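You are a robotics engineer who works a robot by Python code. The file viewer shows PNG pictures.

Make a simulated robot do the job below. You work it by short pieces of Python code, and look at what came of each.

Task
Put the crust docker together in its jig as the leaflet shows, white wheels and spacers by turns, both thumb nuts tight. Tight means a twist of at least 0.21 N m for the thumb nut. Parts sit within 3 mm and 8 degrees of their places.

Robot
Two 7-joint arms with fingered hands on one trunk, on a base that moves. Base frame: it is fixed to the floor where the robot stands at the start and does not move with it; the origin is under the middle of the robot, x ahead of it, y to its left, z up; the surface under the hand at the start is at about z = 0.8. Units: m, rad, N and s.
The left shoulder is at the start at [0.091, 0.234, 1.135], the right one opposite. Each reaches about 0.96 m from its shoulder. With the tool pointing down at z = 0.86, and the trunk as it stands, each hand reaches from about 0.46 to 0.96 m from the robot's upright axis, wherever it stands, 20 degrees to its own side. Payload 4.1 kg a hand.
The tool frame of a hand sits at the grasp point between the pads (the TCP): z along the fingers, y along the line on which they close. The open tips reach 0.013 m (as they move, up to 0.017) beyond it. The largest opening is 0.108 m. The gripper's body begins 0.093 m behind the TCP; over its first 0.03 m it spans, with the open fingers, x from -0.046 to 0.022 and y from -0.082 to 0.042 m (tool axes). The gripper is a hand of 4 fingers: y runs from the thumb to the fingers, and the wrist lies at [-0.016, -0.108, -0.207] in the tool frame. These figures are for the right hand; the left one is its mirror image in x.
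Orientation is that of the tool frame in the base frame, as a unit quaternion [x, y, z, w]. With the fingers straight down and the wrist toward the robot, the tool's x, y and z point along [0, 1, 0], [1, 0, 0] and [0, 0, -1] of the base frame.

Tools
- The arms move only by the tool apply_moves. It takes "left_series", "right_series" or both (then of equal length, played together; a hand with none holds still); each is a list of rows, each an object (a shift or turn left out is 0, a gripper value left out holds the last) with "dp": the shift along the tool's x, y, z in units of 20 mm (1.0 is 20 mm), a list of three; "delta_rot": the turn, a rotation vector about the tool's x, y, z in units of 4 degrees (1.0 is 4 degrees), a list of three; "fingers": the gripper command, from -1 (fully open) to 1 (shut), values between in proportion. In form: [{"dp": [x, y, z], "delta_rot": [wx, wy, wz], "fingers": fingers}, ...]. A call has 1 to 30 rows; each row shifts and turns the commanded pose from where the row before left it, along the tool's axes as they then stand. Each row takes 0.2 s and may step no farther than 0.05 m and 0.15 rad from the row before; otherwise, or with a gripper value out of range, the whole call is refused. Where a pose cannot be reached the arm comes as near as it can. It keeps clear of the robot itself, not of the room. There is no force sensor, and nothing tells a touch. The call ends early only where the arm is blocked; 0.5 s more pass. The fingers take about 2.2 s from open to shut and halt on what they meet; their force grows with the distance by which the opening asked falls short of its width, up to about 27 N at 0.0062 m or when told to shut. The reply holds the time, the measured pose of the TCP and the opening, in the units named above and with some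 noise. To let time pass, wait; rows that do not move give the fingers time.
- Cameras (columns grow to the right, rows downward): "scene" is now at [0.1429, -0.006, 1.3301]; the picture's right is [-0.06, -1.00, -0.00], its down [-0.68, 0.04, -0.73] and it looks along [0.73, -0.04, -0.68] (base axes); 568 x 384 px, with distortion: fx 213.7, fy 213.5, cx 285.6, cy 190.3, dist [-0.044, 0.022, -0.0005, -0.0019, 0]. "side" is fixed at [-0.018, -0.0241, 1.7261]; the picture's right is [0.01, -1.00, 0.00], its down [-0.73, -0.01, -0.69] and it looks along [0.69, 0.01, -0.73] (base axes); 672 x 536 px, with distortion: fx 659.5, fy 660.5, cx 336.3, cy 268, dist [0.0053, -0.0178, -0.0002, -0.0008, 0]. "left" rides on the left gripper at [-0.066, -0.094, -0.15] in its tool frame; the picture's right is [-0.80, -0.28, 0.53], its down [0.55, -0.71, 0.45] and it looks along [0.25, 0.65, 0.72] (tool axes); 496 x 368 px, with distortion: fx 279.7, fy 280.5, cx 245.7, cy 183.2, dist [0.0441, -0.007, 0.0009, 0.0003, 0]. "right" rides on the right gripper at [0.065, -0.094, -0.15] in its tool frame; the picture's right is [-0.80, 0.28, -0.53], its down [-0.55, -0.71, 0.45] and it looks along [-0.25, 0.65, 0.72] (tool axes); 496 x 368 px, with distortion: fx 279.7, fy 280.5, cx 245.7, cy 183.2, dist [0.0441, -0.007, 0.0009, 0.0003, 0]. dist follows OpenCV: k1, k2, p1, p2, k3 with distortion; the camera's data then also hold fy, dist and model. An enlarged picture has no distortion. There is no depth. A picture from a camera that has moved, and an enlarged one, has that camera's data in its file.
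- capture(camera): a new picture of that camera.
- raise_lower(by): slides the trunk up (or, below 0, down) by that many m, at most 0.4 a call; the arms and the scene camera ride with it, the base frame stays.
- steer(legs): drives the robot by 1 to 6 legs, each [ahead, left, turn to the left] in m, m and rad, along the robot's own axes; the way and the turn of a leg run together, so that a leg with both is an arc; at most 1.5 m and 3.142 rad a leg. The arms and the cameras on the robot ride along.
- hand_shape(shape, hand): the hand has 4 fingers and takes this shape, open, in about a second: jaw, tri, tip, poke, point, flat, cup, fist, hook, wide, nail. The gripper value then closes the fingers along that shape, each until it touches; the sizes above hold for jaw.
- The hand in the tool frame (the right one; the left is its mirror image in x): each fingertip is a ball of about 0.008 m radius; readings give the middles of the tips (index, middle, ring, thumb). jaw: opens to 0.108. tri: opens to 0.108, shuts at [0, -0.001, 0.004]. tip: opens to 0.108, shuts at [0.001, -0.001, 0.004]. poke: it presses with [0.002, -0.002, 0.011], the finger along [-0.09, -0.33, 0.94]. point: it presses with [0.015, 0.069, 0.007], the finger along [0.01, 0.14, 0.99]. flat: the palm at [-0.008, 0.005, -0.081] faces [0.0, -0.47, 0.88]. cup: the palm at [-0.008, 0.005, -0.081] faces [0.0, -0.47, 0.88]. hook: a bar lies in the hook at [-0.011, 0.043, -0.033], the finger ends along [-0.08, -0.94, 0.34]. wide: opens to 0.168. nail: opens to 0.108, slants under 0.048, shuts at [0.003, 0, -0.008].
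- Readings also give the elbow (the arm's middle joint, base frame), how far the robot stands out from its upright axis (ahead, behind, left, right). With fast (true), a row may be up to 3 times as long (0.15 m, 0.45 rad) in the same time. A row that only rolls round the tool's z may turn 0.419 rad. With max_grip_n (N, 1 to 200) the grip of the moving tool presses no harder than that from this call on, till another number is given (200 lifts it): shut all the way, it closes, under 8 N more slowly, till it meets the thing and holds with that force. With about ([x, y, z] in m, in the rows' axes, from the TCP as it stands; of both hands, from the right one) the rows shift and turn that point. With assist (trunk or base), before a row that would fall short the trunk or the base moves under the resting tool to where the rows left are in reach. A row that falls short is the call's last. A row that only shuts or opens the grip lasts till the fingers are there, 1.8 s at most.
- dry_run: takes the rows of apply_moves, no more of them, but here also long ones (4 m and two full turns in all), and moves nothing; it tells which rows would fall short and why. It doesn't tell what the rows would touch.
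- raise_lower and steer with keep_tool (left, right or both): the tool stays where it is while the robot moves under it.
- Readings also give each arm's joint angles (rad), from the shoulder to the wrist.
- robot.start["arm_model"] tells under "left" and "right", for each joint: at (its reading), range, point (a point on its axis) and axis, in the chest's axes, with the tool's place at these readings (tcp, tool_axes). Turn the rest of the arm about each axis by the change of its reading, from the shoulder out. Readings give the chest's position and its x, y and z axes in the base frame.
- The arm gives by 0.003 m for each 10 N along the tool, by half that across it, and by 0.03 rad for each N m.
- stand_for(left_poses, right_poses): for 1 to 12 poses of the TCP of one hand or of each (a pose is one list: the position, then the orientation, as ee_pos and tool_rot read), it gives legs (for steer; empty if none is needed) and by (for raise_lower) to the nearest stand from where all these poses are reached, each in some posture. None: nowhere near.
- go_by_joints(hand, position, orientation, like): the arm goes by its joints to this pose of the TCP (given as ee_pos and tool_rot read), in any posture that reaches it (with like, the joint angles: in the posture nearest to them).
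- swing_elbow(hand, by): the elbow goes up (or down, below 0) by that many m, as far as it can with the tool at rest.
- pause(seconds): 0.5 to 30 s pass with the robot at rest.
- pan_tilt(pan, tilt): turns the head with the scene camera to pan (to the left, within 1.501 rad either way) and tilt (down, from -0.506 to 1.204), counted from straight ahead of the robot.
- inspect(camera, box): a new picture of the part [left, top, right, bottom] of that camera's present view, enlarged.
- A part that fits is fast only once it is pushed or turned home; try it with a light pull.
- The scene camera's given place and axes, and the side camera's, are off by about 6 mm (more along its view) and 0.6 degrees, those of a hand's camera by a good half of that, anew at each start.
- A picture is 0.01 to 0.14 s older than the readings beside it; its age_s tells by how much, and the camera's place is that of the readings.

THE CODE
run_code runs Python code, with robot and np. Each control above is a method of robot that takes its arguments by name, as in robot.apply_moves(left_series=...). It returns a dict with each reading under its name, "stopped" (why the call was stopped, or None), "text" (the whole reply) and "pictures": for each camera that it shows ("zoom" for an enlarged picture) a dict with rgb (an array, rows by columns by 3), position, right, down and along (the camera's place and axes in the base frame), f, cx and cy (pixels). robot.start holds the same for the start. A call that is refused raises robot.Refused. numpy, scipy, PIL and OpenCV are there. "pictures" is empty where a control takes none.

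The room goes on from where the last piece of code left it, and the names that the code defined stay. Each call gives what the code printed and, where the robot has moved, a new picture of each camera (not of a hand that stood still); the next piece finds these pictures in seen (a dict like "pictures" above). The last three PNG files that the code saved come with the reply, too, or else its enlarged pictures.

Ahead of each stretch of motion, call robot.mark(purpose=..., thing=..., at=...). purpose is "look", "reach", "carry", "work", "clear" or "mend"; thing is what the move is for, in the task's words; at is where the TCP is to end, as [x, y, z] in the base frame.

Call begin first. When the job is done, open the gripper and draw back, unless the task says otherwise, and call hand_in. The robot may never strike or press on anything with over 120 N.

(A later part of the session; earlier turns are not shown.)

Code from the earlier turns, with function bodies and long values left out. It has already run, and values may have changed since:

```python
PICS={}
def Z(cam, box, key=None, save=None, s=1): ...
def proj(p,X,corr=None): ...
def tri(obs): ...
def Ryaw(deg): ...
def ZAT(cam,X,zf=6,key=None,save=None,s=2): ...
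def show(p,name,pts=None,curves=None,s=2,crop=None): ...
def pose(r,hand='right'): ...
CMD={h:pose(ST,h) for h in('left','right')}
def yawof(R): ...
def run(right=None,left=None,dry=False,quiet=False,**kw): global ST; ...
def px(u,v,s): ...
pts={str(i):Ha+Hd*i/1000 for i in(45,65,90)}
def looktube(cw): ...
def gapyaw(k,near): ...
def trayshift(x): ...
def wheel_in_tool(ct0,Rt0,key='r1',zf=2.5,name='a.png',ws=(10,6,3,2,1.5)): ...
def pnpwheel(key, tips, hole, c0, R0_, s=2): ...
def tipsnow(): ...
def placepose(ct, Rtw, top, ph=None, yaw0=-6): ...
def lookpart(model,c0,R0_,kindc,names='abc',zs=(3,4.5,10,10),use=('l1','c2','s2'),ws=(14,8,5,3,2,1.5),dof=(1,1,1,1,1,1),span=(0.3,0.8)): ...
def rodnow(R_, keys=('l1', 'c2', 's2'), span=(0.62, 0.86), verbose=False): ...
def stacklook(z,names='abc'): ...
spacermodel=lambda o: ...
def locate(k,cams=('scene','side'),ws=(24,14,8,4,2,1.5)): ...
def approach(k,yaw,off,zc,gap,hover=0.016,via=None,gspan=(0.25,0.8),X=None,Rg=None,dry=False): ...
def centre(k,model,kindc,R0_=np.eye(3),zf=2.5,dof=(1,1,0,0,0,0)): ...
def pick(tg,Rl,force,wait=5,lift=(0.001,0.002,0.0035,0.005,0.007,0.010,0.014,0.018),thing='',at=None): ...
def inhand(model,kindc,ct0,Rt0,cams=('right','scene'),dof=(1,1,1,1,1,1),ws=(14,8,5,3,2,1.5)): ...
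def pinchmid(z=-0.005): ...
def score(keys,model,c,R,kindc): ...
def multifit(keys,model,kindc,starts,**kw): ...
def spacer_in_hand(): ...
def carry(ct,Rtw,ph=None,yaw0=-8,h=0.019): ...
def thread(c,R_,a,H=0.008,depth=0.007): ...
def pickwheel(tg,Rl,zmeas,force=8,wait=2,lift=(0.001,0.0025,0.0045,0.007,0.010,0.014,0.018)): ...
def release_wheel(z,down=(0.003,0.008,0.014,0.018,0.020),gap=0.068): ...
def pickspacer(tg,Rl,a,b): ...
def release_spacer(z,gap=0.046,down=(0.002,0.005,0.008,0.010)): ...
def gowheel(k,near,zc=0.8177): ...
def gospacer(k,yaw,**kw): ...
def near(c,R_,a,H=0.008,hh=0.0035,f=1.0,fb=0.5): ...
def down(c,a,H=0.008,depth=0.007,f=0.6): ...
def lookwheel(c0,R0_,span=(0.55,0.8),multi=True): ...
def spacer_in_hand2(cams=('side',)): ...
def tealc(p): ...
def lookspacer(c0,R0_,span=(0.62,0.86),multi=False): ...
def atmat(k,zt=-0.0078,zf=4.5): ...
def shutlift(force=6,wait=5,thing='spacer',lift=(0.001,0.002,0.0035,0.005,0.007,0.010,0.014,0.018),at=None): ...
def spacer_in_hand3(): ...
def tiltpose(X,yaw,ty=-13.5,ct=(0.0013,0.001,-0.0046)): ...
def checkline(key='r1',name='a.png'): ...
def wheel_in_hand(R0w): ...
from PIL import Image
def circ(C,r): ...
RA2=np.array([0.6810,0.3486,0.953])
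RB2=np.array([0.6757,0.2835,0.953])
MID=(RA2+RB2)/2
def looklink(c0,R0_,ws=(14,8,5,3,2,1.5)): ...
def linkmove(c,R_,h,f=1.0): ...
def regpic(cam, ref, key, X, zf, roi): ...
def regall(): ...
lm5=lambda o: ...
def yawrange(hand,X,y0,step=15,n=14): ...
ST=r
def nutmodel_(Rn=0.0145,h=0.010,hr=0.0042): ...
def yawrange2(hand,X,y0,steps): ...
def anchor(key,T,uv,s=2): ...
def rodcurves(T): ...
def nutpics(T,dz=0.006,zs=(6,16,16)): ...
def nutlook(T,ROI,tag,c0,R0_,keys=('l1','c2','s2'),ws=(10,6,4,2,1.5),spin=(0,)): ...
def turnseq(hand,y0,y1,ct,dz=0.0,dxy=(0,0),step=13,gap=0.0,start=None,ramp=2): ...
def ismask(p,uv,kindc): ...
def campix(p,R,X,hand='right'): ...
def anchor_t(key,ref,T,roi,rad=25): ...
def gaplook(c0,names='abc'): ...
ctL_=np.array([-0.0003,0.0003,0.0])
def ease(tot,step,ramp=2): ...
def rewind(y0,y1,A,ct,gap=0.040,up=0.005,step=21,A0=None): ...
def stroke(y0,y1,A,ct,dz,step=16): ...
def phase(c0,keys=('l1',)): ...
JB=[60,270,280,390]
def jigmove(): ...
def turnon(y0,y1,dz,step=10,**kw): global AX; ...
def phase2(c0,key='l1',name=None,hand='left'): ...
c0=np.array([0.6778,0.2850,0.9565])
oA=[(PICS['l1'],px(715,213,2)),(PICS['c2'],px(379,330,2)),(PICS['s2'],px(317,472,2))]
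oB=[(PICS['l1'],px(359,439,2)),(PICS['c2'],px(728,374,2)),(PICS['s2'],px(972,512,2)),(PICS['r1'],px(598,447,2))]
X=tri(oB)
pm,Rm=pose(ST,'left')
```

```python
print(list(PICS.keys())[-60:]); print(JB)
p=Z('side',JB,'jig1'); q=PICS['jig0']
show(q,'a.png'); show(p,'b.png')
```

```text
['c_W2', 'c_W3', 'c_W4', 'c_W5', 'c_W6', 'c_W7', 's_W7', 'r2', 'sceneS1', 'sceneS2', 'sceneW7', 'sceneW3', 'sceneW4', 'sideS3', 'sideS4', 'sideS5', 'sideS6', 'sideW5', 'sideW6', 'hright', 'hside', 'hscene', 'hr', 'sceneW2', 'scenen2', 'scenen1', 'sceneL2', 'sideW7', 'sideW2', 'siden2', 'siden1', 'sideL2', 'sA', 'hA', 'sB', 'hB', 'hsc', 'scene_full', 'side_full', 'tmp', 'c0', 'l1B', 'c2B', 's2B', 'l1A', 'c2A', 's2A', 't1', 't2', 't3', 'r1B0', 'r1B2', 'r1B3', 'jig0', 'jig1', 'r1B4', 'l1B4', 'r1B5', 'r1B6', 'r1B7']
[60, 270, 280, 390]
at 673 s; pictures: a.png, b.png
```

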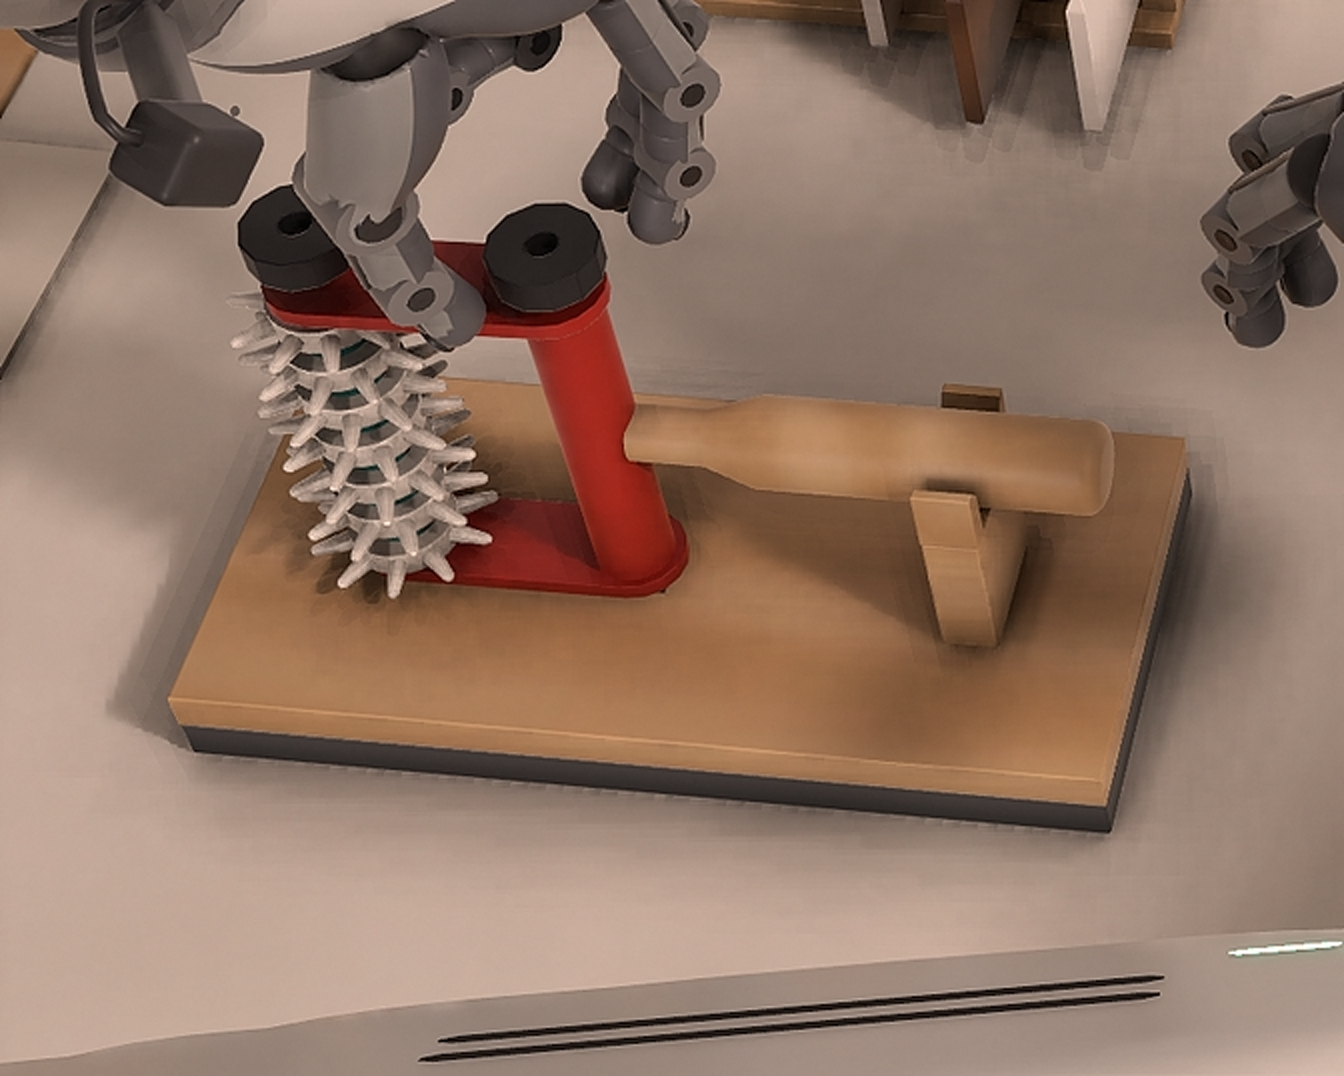

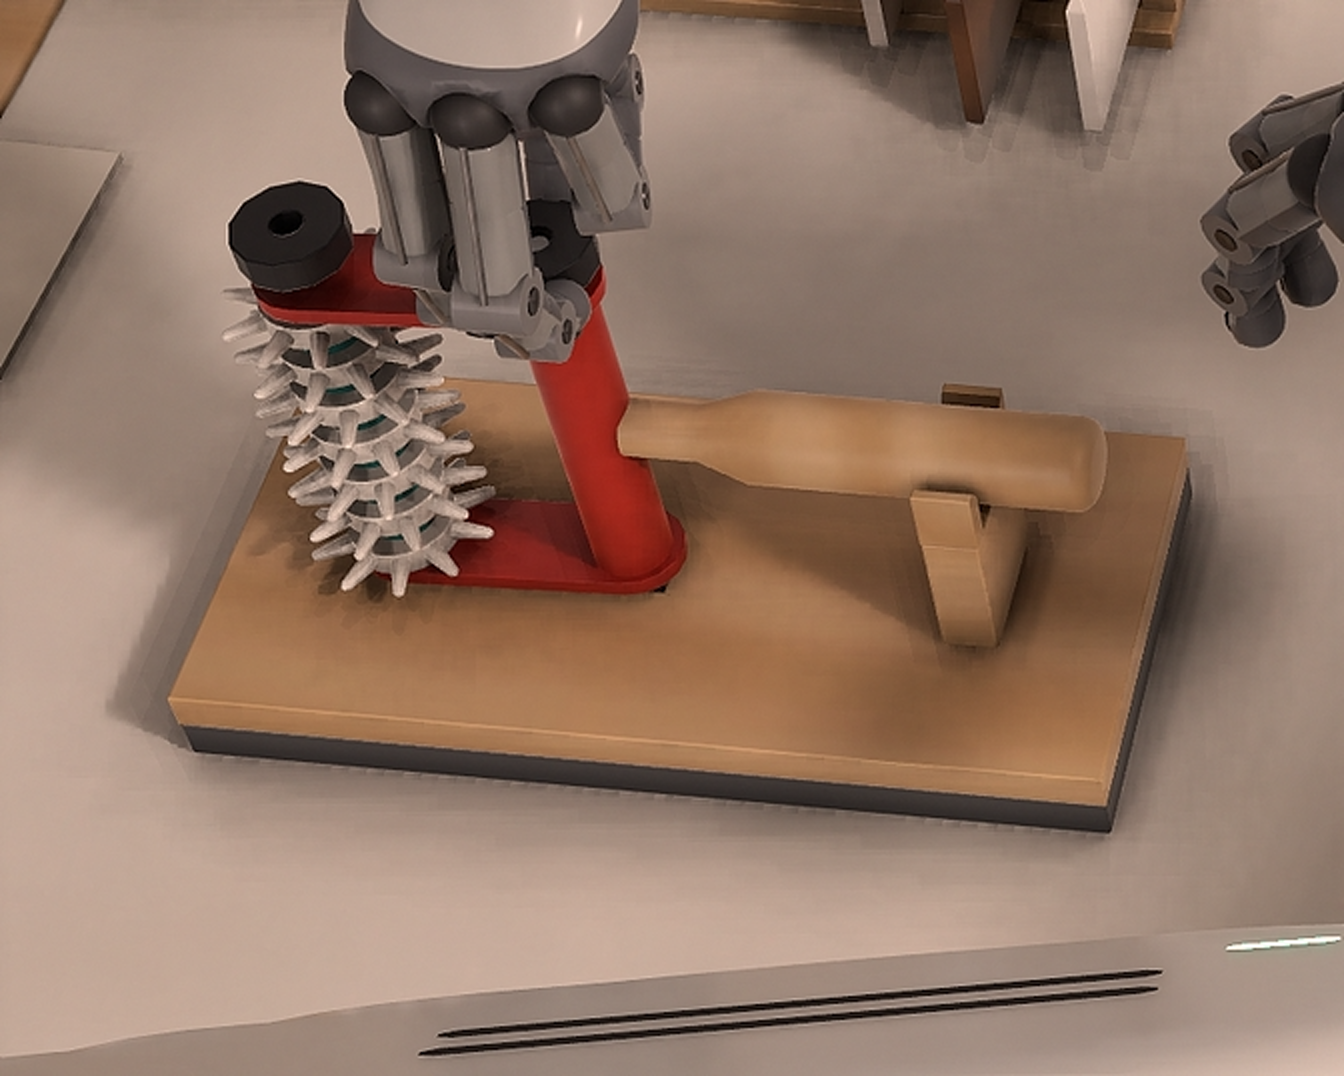

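```python
for k in ['r1B0','r1B2','r1B3','r1B4','r1B5','r1B6','r1B7','r1']: print(k,PICS[k]['position'],PICS[k]['f'],PICS[k]['along'])
ims=[show(PICS[k],None,{'B':np.array([0.6757,0.2835,0.9565]),'L':np.array([0.6757,0.2835,0.9425])},s=1.4) for k in ['r1B5','r1B6','r1B7','r1']]
Image.fromarray(np.vstack([np.hstack(ims[:2]),np.hstack(ims[2:])])).save('a.png')
b0=np.array([0.6757,0.30,0.83])
ZAT('right',[b0],4,'t1'); show(PICS['t1'],'b.png')
ZAT('scene',[b0],10,'t2'); show(PICS['t2'],'c.png')
```

```text
r1B0 [0.5133 0.0011 1.0272] 1419.6 [ 0.7664  0.5195 -0.3779]
r1B2 [0.5132 0.0009 1.0263] 1406.0 [ 0.7659  0.5208 -0.377 ]
r1B3 [0.5127 0.0023 1.0278] 1418.1 [ 0.7654  0.5216 -0.3769]
r1B4 [0.5127 0.0018 1.0267] 1419.6 [ 0.7651  0.5217 -0.3773]
r1B5 [0.5138 0.002  1.0274] 1418.1 [ 0.7662  0.5209 -0.3762]
r1B6 [0.5135 0.0011 1.0286] 1418.1 [ 0.7655  0.5211 -0.3775]
r1B7 [0.5129 0.0011 1.0277] 1419.6 [ 0.7665  0.5205 -0.3762]
r1 [0.5131 0.0014 1.0277] 1418.1 [ 0.7665  0.5203 -0.3766]
at 673 s; pictures: a.png, b.png, c.png
```

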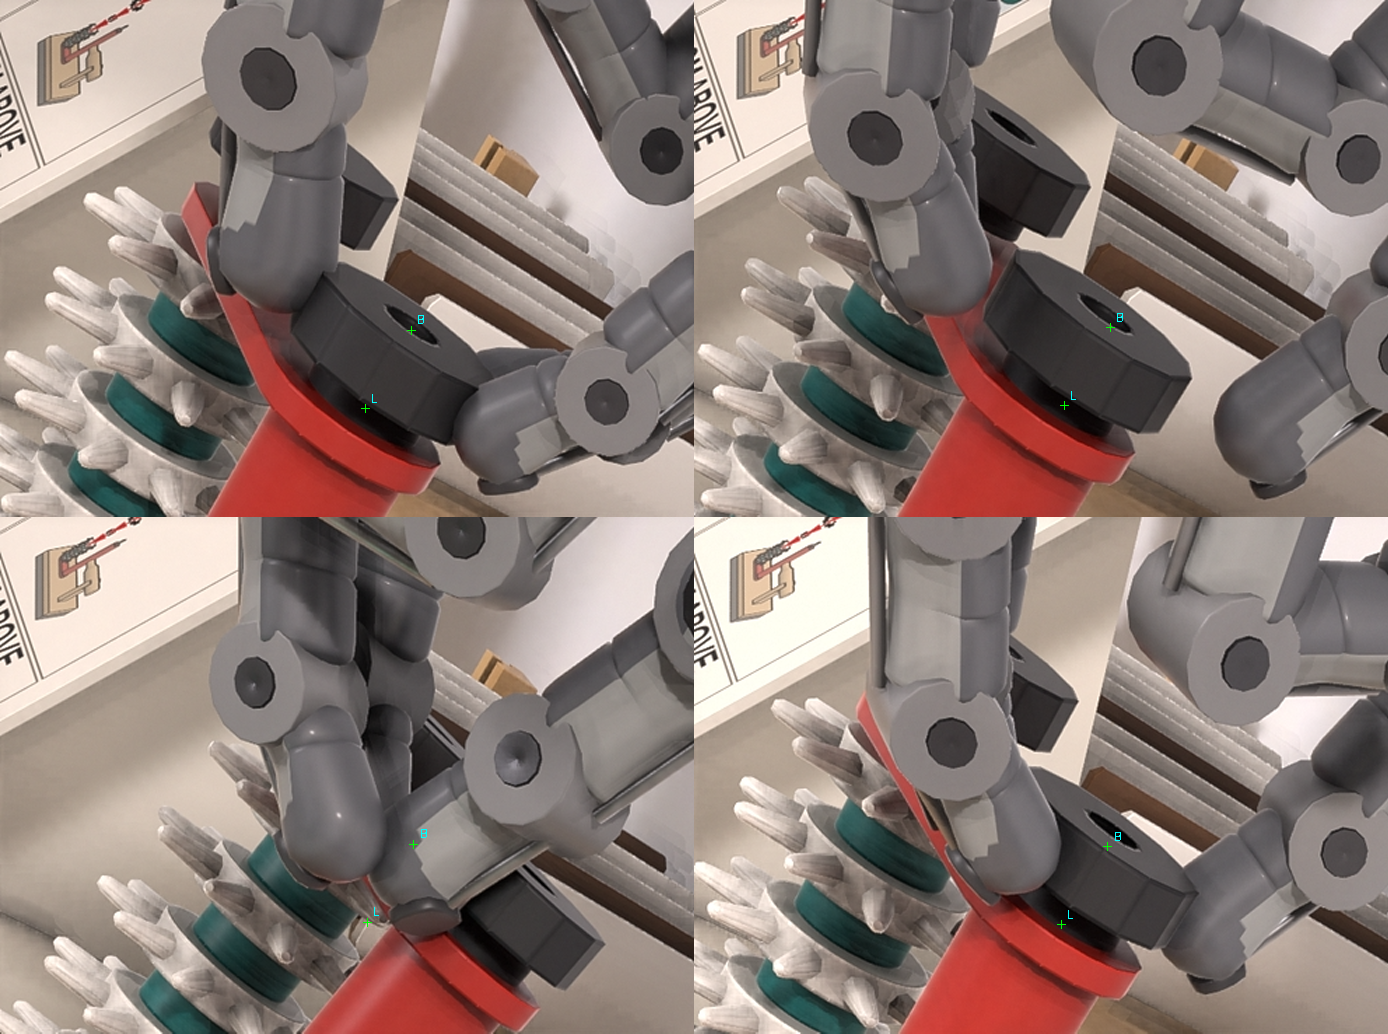

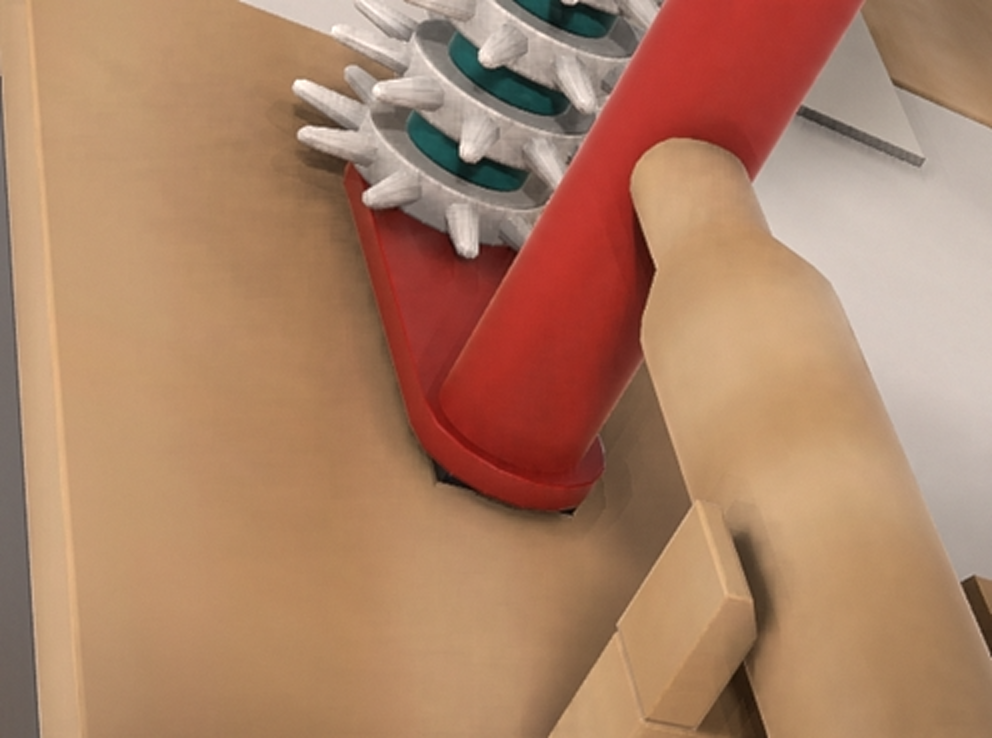

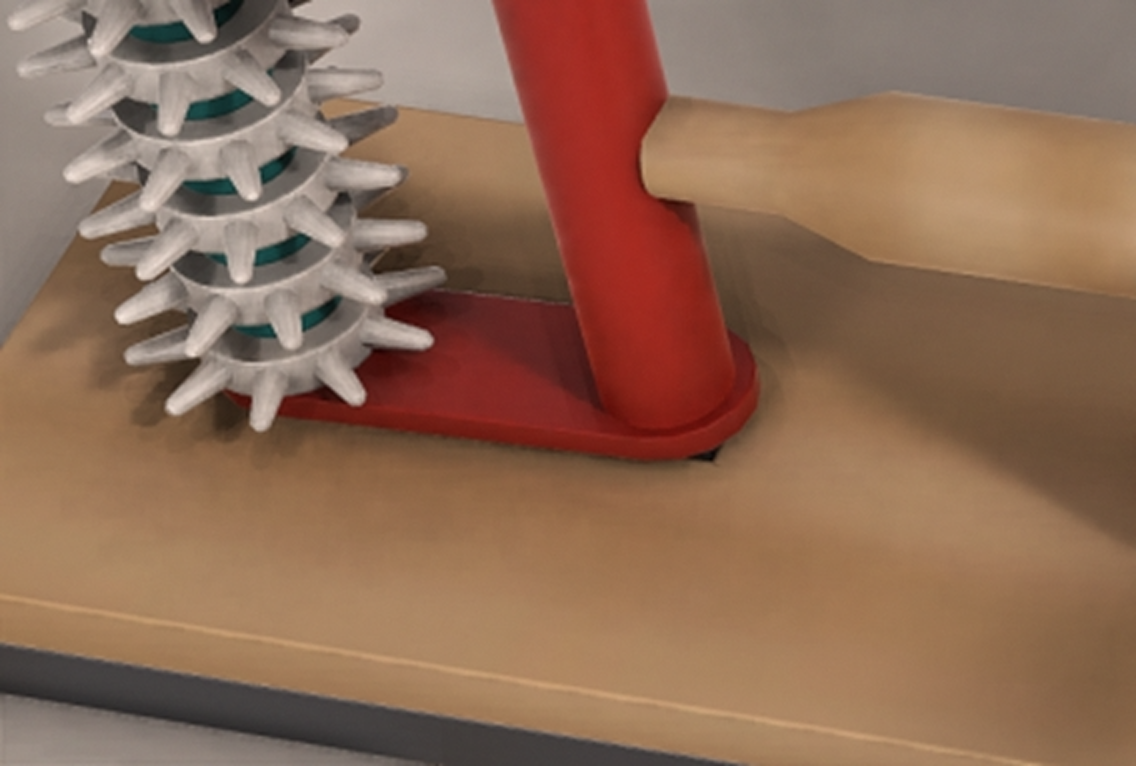

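```python
cBn=np.array([0.6758,0.2848,0.9592])
ZAT('left',[cBn],3,'l1'); phase2(cBn)
p0,R0_=CMD['left']; AX=p0+R0_@ctL_
robot.mark(purpose='work',thing='thumb nut on the handle rod',at=[float(a) for a in p0])
r=run(left=[(p0,R0_,0.0)]+stroke(-182,-192,AX,ctL_,0.0,step=6)[1:],max_grip_n=16); print(r['left_fingertips'])
ZAT('left',[cBn],3,'l1'); phase2(cBn,name='b.png')
ZAT('right',[MID],5,'r1'); show(PICS['r1'],'a.png',{'B':cBn})
ZAT('right',[b0],4,'t1'); show(PICS['t1'],'c.png')
```

```text
phase 4.7 (peak 5, contrast 0.020) in hand 6.6 in tool [ 0.9  2.6 -3.9]
left t 674.4 pos [0.6779 0.2835 0.9544] err mm [ 0.7 -1.5  2. ] rot err [-0.39  0.12  0.55] yaw 168.6 gap 0.0231 q [1.871, 0.614, -2.147, 1.021, -0.691, 1.822, 0.152] 
[[-0.0089, 0.019, 0.0038], [0.0103, 0.0177, 0.0031], [0.027, -0.0039, -0.0708], [0.0017, -0.0191, 0.0026]]
phase 1.9 (peak 29, contrast 0.008) in hand 13.4 in tool [-1.3  2.1 -4.8]
at 674 s; pictures: scene, left, side, b.png, a.png, c.png
```

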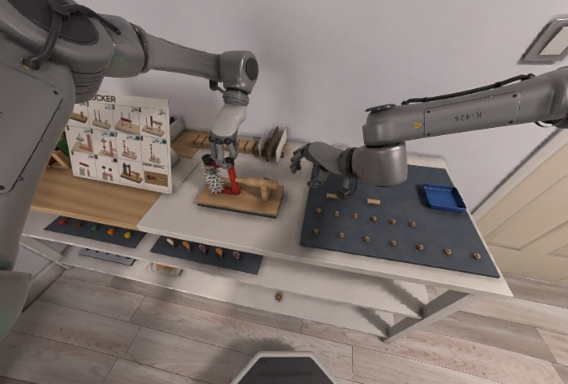

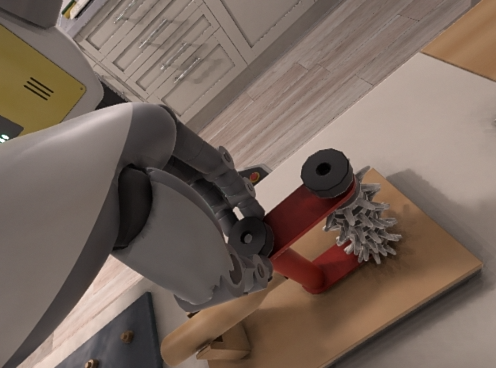

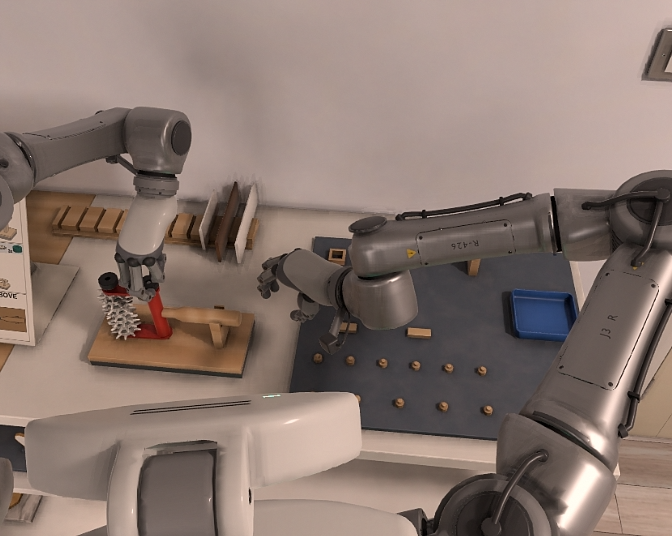

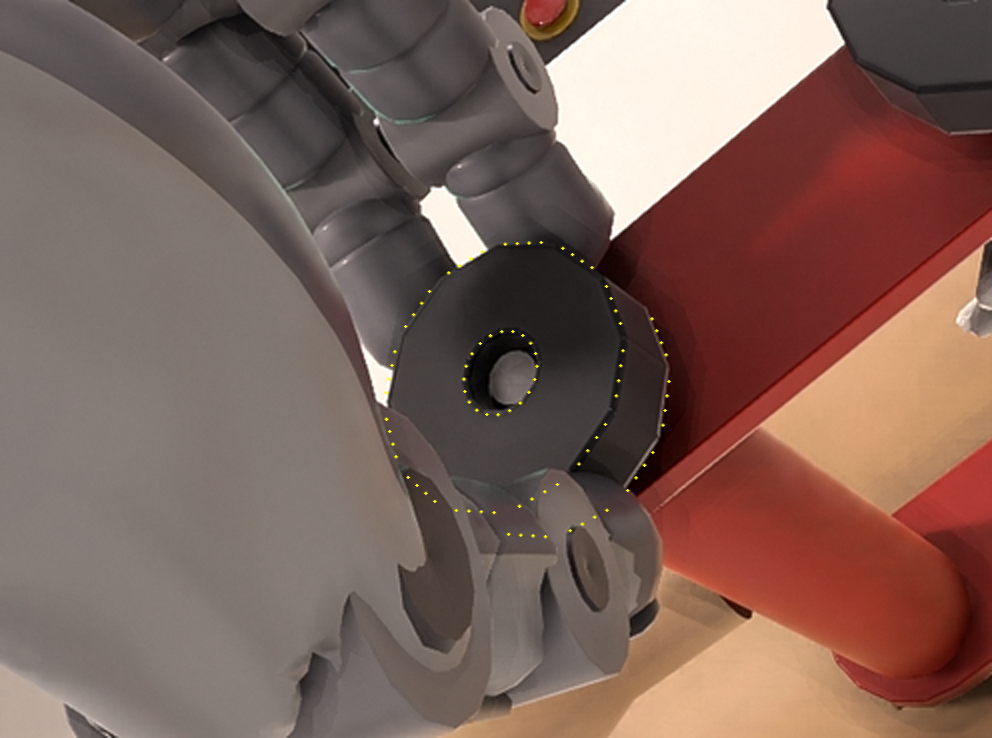

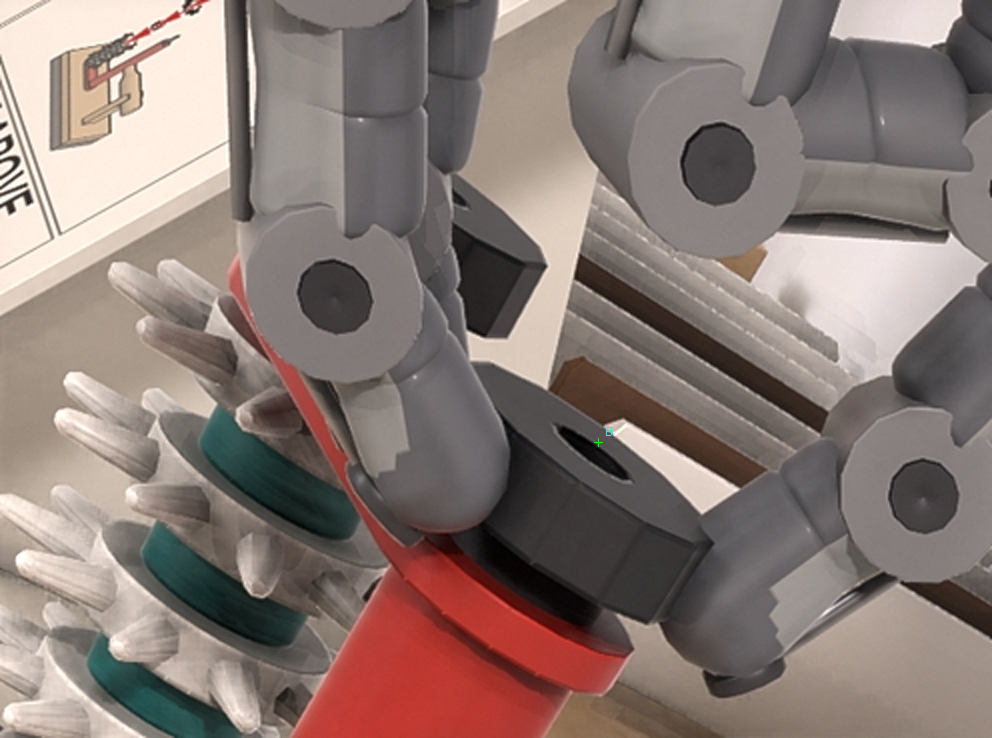

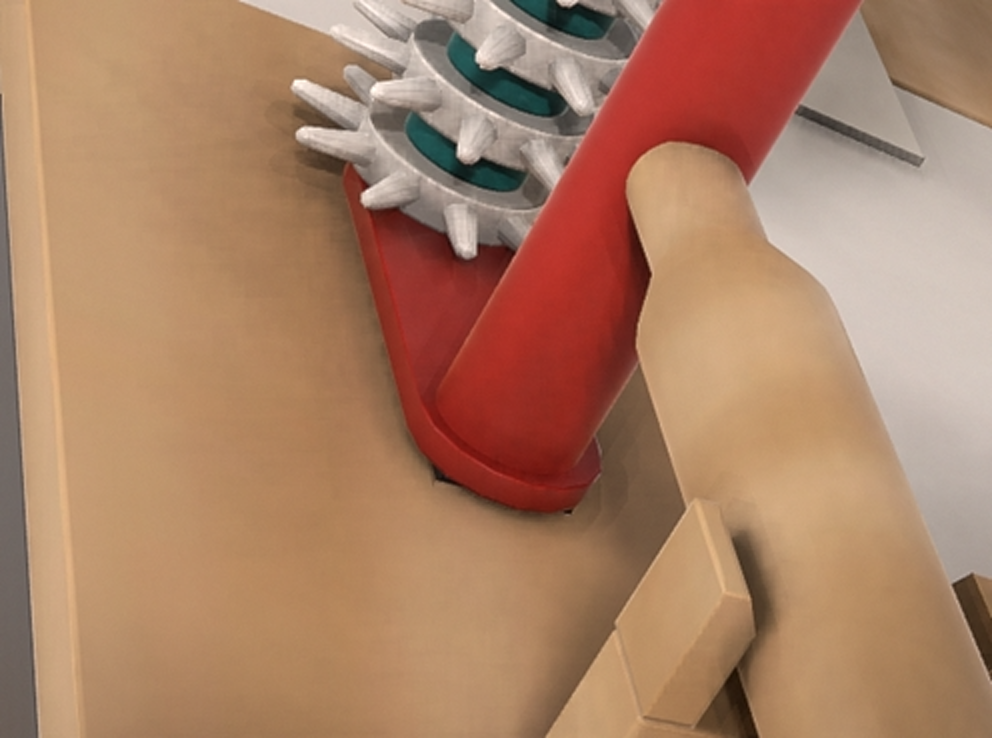

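```python
p0,R0_=CMD['left']
hov=np.array([0.6795,0.3490,0.979])
robot.mark(purpose='reach',thing='thumb nut on the wheel rod',at=[0.6795,0.349,0.958])
u=ease(152,19); n=len(u); rows=[(p0,R0_,0.040)]
sm=lambda x:(lambda t:t*t*(3-2*t))(np.clip(x,0,1))
for k,f in enumerate(u):
    R=Ryaw(-192+152*f); a=sm((k-1.2)/(n-2.2)); zz=p0[2]+(0.984-p0[2])*sm((k+1)/3.2)-(0.984-hov[2])*sm((k-n+4)/3)
    q=p0+(hov-R@ctL_-p0)*a; q[2]=zz; rows.append((q,R,0.040))
for q,R,g in rows: print(q,round(yawof(R),1))
run(left=rows,dry=True)
```

```text
[0.6772 0.285  0.9524] 168.0
[0.6772 0.285  0.9597] 174.3
[0.6772 0.285  0.974 ] -173.0
[0.6772 0.2868 0.9836] -154.0
[0.6775 0.2936 0.984 ] -135.0
[0.678  0.3038 0.984 ] -116.0
[0.6784 0.3159 0.984 ] -97.0
[0.6789 0.3281 0.984 ] -78.0
[0.6792 0.3389 0.9827] -59.0
[0.6794 0.3465 0.9803] -46.3
[0.6795 0.3494 0.979 ] -40.0
11 rows: every row is in reach
left fingertips at the last pose, as now bent (base frame): [[0.687, 0.331, 0.976], [0.699, 0.346, 0.976], [0.693, 0.373, 1.051], [0.665, 0.363, 0.977]]
at 674 s; pictures: scene, side
```

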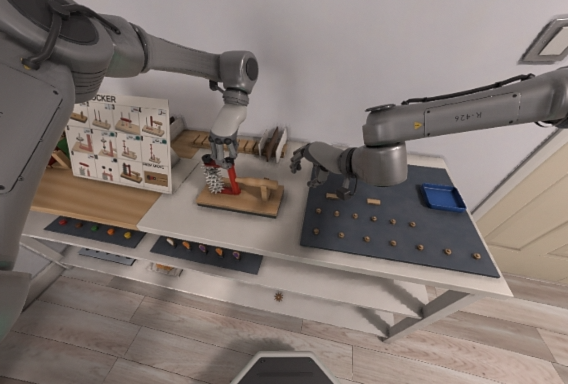

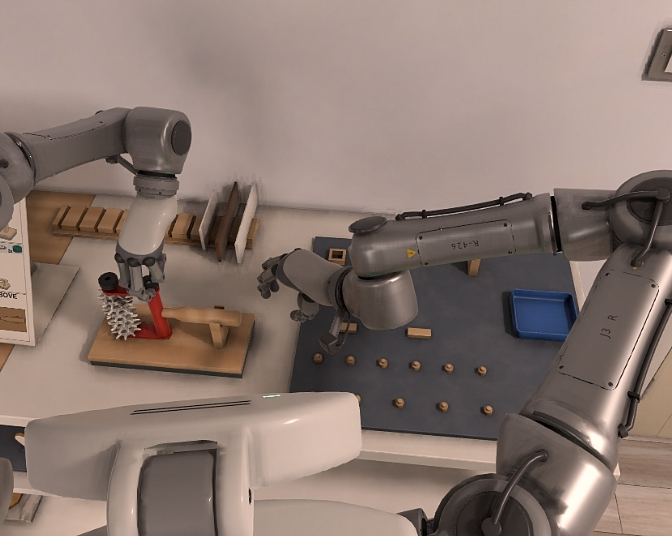

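```python
rows=[(p0+[0,0,0.0015],R0_,0.040),(p0+[0,0,0.002],R0_,0.040)]+rows[1:]
r=run(left=rows); print(r['left_fingertips'])
ZAT('right',[MID],5,'r1'); ZAT('left',[np.array([0.679,0.335,0.957])],2,'l1'); ZAT('scene',[MID],8,'c2'); ZAT('side',[MID],8,'s2')
pts={'A':np.array([0.6786,0.3496,0.9616]),'B':cBn}
show(PICS['r1'],'a.png',pts); show(PICS['l1'],'b.png',pts); show(PICS['s2'],'c.png',pts)
```

```text
Traceback (most recent call last):
  File "code331", line 2, in <module>
    r=run(left=rows); print(r['left_fingertips'])
  File "code24", line 54, in run
    r=robot.apply_moves(**{h+'_series':torows(h,s[i:i+30]) for h,s in seqs.items()},**kw)
Refused: row 4 steps farther than a row can; nothing moved
at 674 s; pictures: scene, side
```

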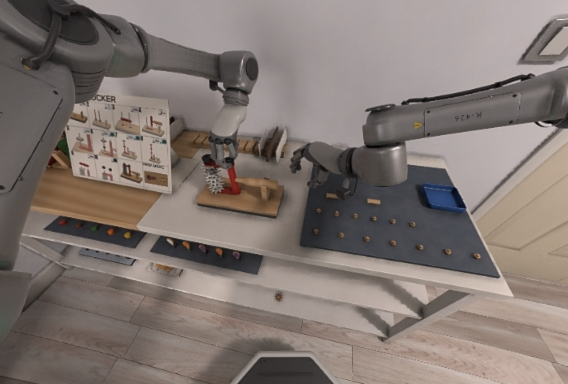

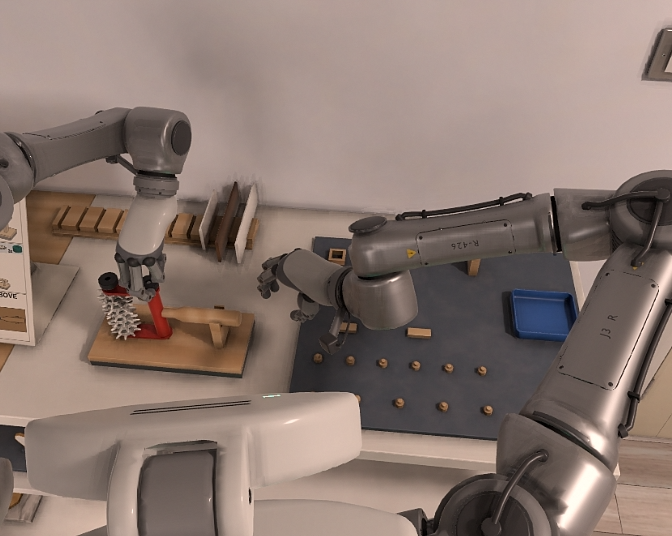

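```python
u=ease(152,8.3,ramp=1); n=len(u); rows=[(p0+[0,0,0.0015],R0_,0.040),(p0+[0,0,0.002],R0_,0.040)]
for k,f in enumerate(u):
    R=Ryaw(-192+152*f); a=sm((k-2.5)/(n-3.5)); zz=p0[2]+0.002+(0.984-p0[2]-0.002)*sm((k+1)/5)-(0.984-hov[2])*sm((k-n+6)/5)
    q=p0+(hov-R@ctL_-p0)*a; q[2]=zz; rows.append((q,R,0.040))
r=run(left=rows); print(r['left_fingertips'])
ZAT('right',[MID],5,'r1'); ZAT('left',[np.array([0.679,0.335,0.957])],2,'l1'); ZAT('scene',[MID],8,'c2'); ZAT('side',[MID],8,'s2')
pts={'A':np.array([0.6786,0.3496,0.9616]),'B':cBn}
show(PICS['r1'],'a.png',pts); show(PICS['l1'],'b.png',pts); show(PICS['s2'],'c.png',pts)
```

```text
left t 679.8 pos [0.6795 0.3486 0.981 ] err mm [ 0.  -0.8  2. ] rot err [-0.3   0.11  0.16] yaw -39.8 gap 0.0406 q [2.037, 1.257, -2.309, 1.737, -0.634, 0.436, 2.499] 
[[-0.0085, 0.0276, 0.0044], [0.0093, 0.0287, 0.0039], [0.0271, -0.0081, -0.0605], [0.0023, -0.0278, 0.0032]]
at 680 s; pictures: scene, left, side, a.png, b.png, c.png
```

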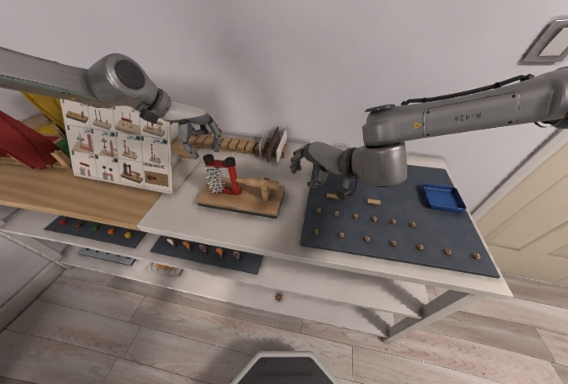

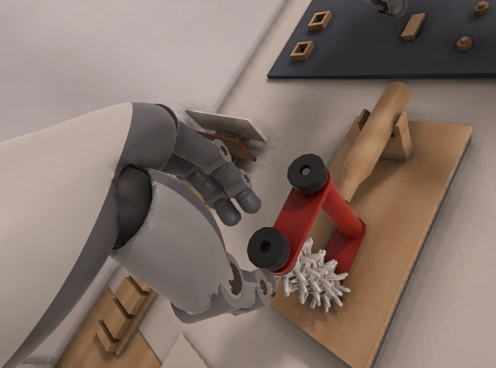

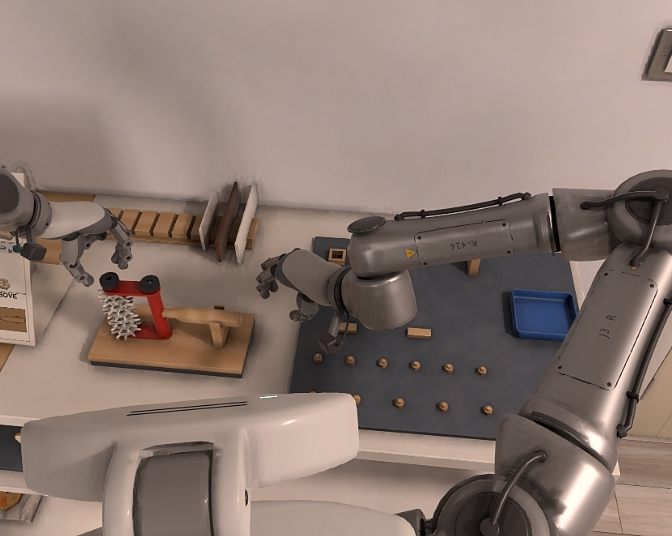

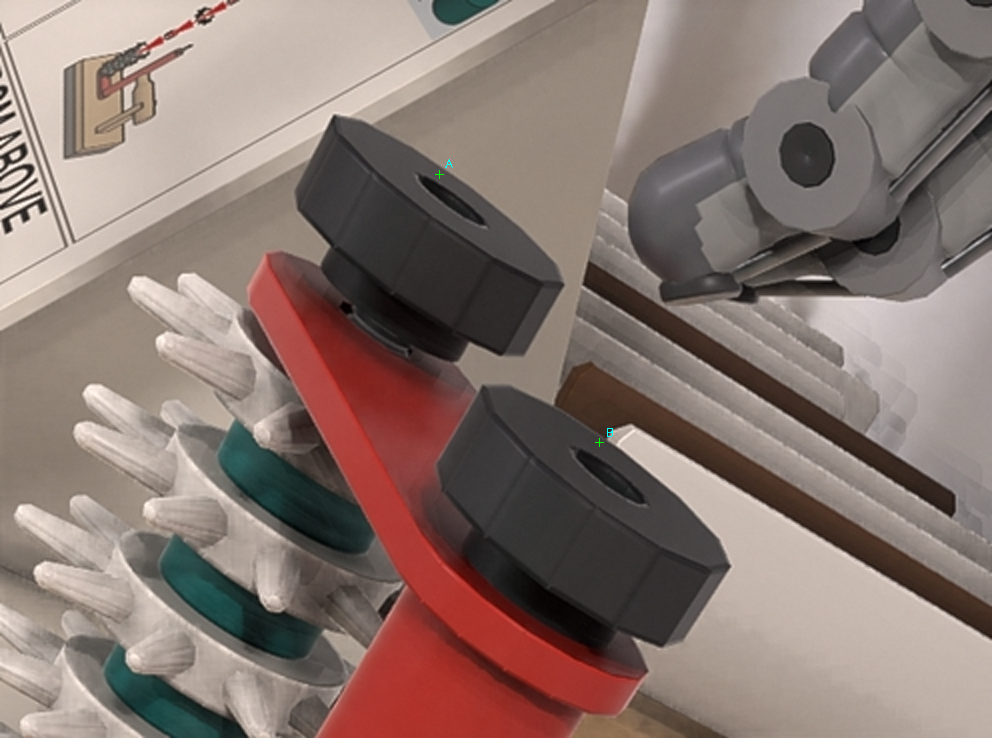

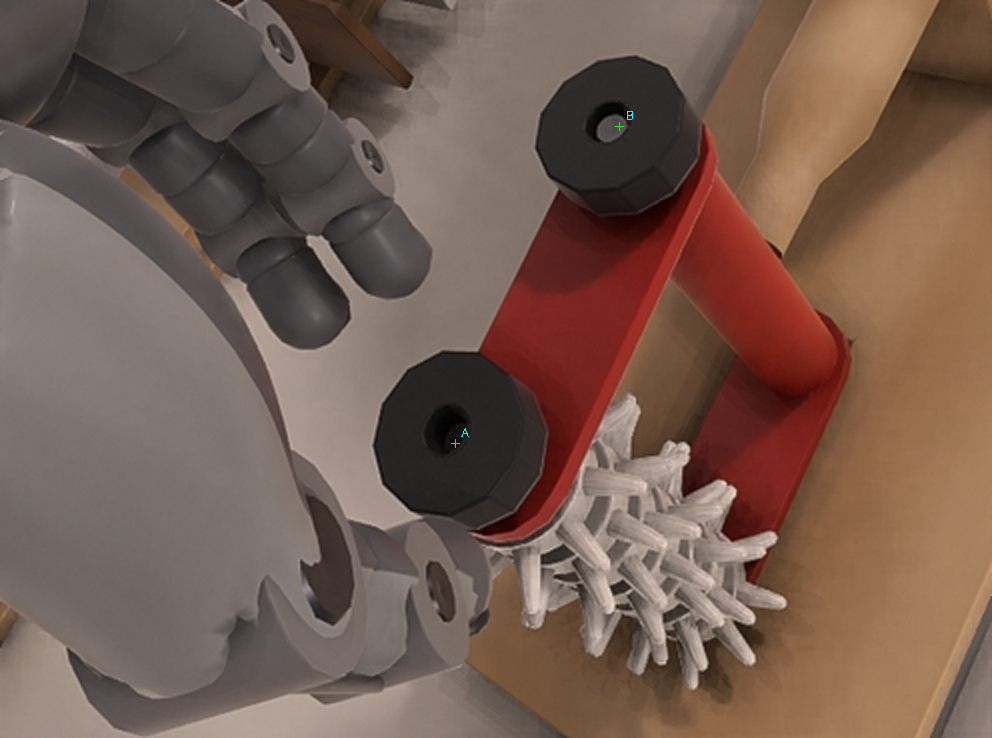

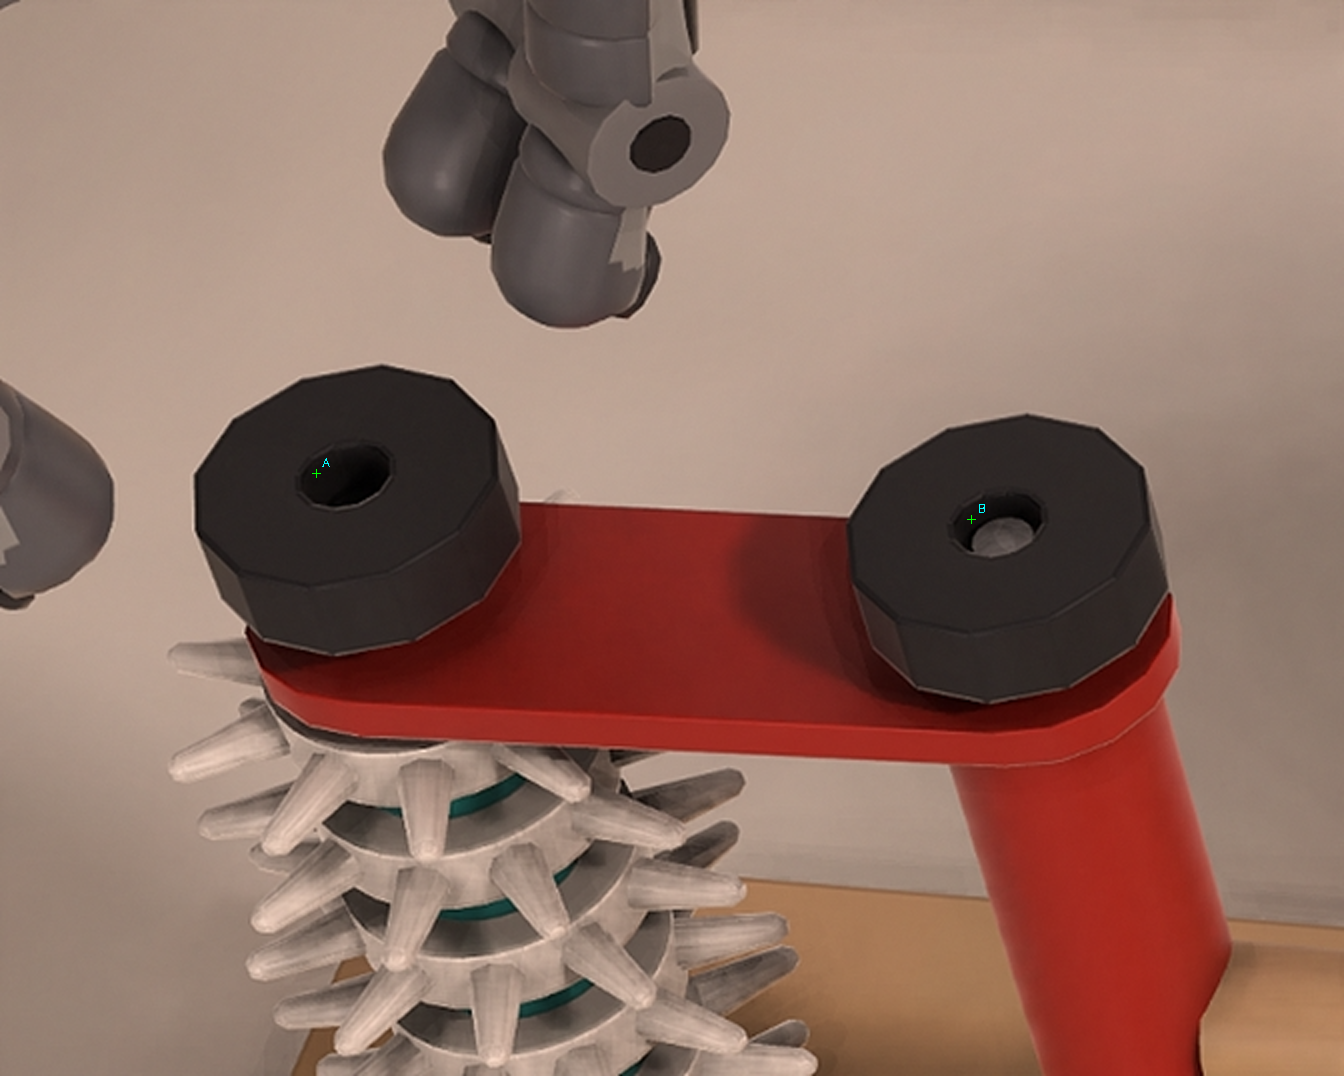

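```python
oA=[(PICS['l1'],px(448,429,2)),(PICS['s2'],px(346,475,2)),(PICS['r1'],px(452,199,2))]
oB=[(PICS['l1'],px(609,122,2)),(PICS['s2'],px(997,523,2)),(PICS['r1'],px(609,476,2))]
for o in (oA,oB):
    X=tri(o); print(X,[ (proj(p,X)-uv).round(1) for p,uv in o])
nA,nB=tri(oA),tri(oB); pm,Rm=pose(ST,'left'); print(Rm.T@(nA-pm)*1000, np.linalg.norm(nA-nB))
ZAT('left',[nA],3,'l1'); phase2(nA,name='a.png')
ZAT('right',[b0],4,'t1'); show(PICS['t1'],'b.png')
PICS['r1A0']=PICS['r1']
```

```text
[0.6808 0.3478 0.9601] [array([2.8, 1.2]), array([-1.1, -4.2]), array([1.2, 1.1])]
[0.6784 0.2835 0.9568] [array([2.7, 1.1]), array([-1.2, -3.9]), array([1.8, 1.3])]
[ 0.3542  1.452  20.8575] 0.06442268062989813
phase 5.6 (peak 6, contrast 0.013) in hand 15.4 in tool [ 1.5  2.5 20.9]
at 680 s; pictures: a.png, b.png
```

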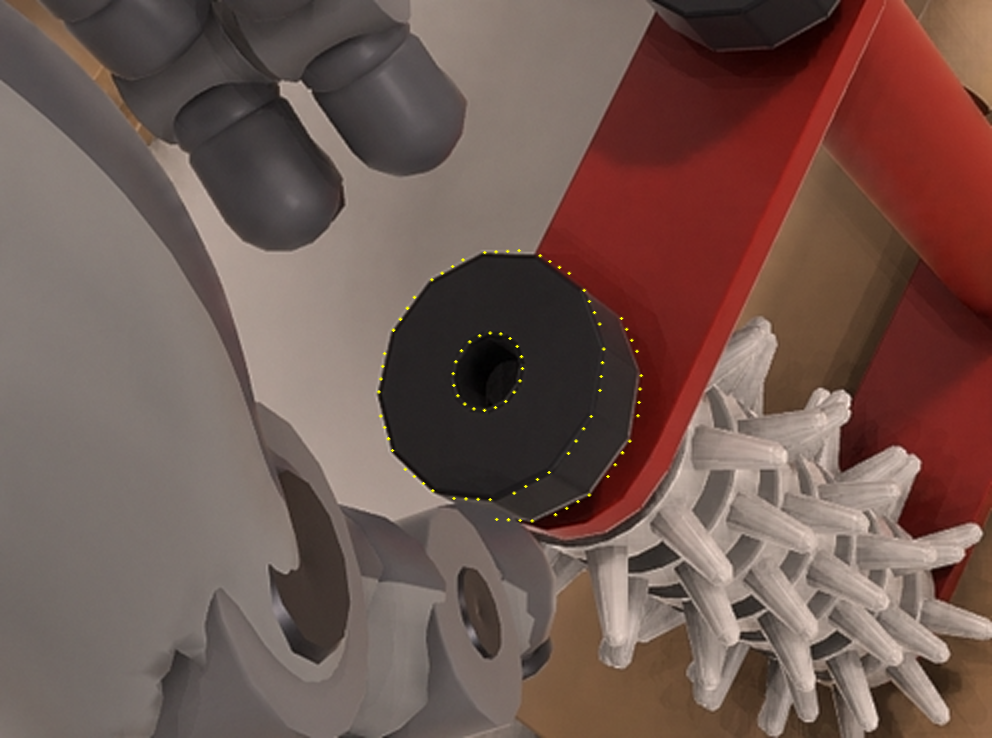

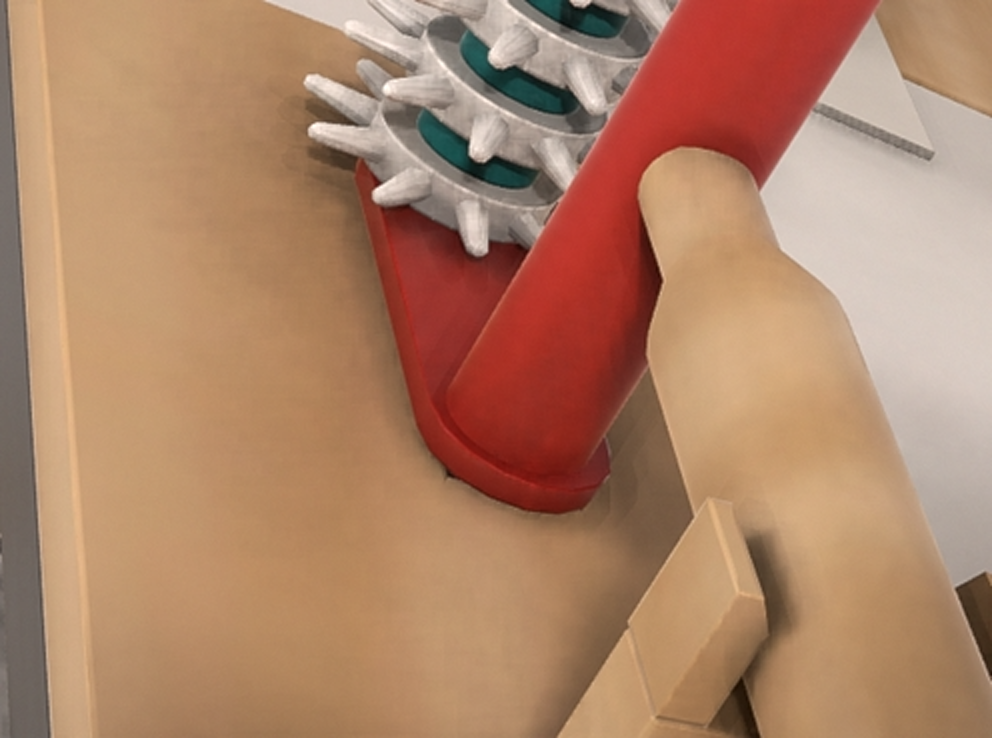

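```python
for k in ['scene_full','side_full']: print(k,PICS[k]['position'],PICS[k]['rgb'].shape)
show(PICS['scene_full'],'a.png',s=2); show(PICS['side_full'],'b.png',s=2)
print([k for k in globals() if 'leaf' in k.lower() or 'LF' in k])
```

```text
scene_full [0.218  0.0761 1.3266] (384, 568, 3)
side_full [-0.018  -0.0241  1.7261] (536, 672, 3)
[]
at 680 s; pictures: a.png, b.png
```

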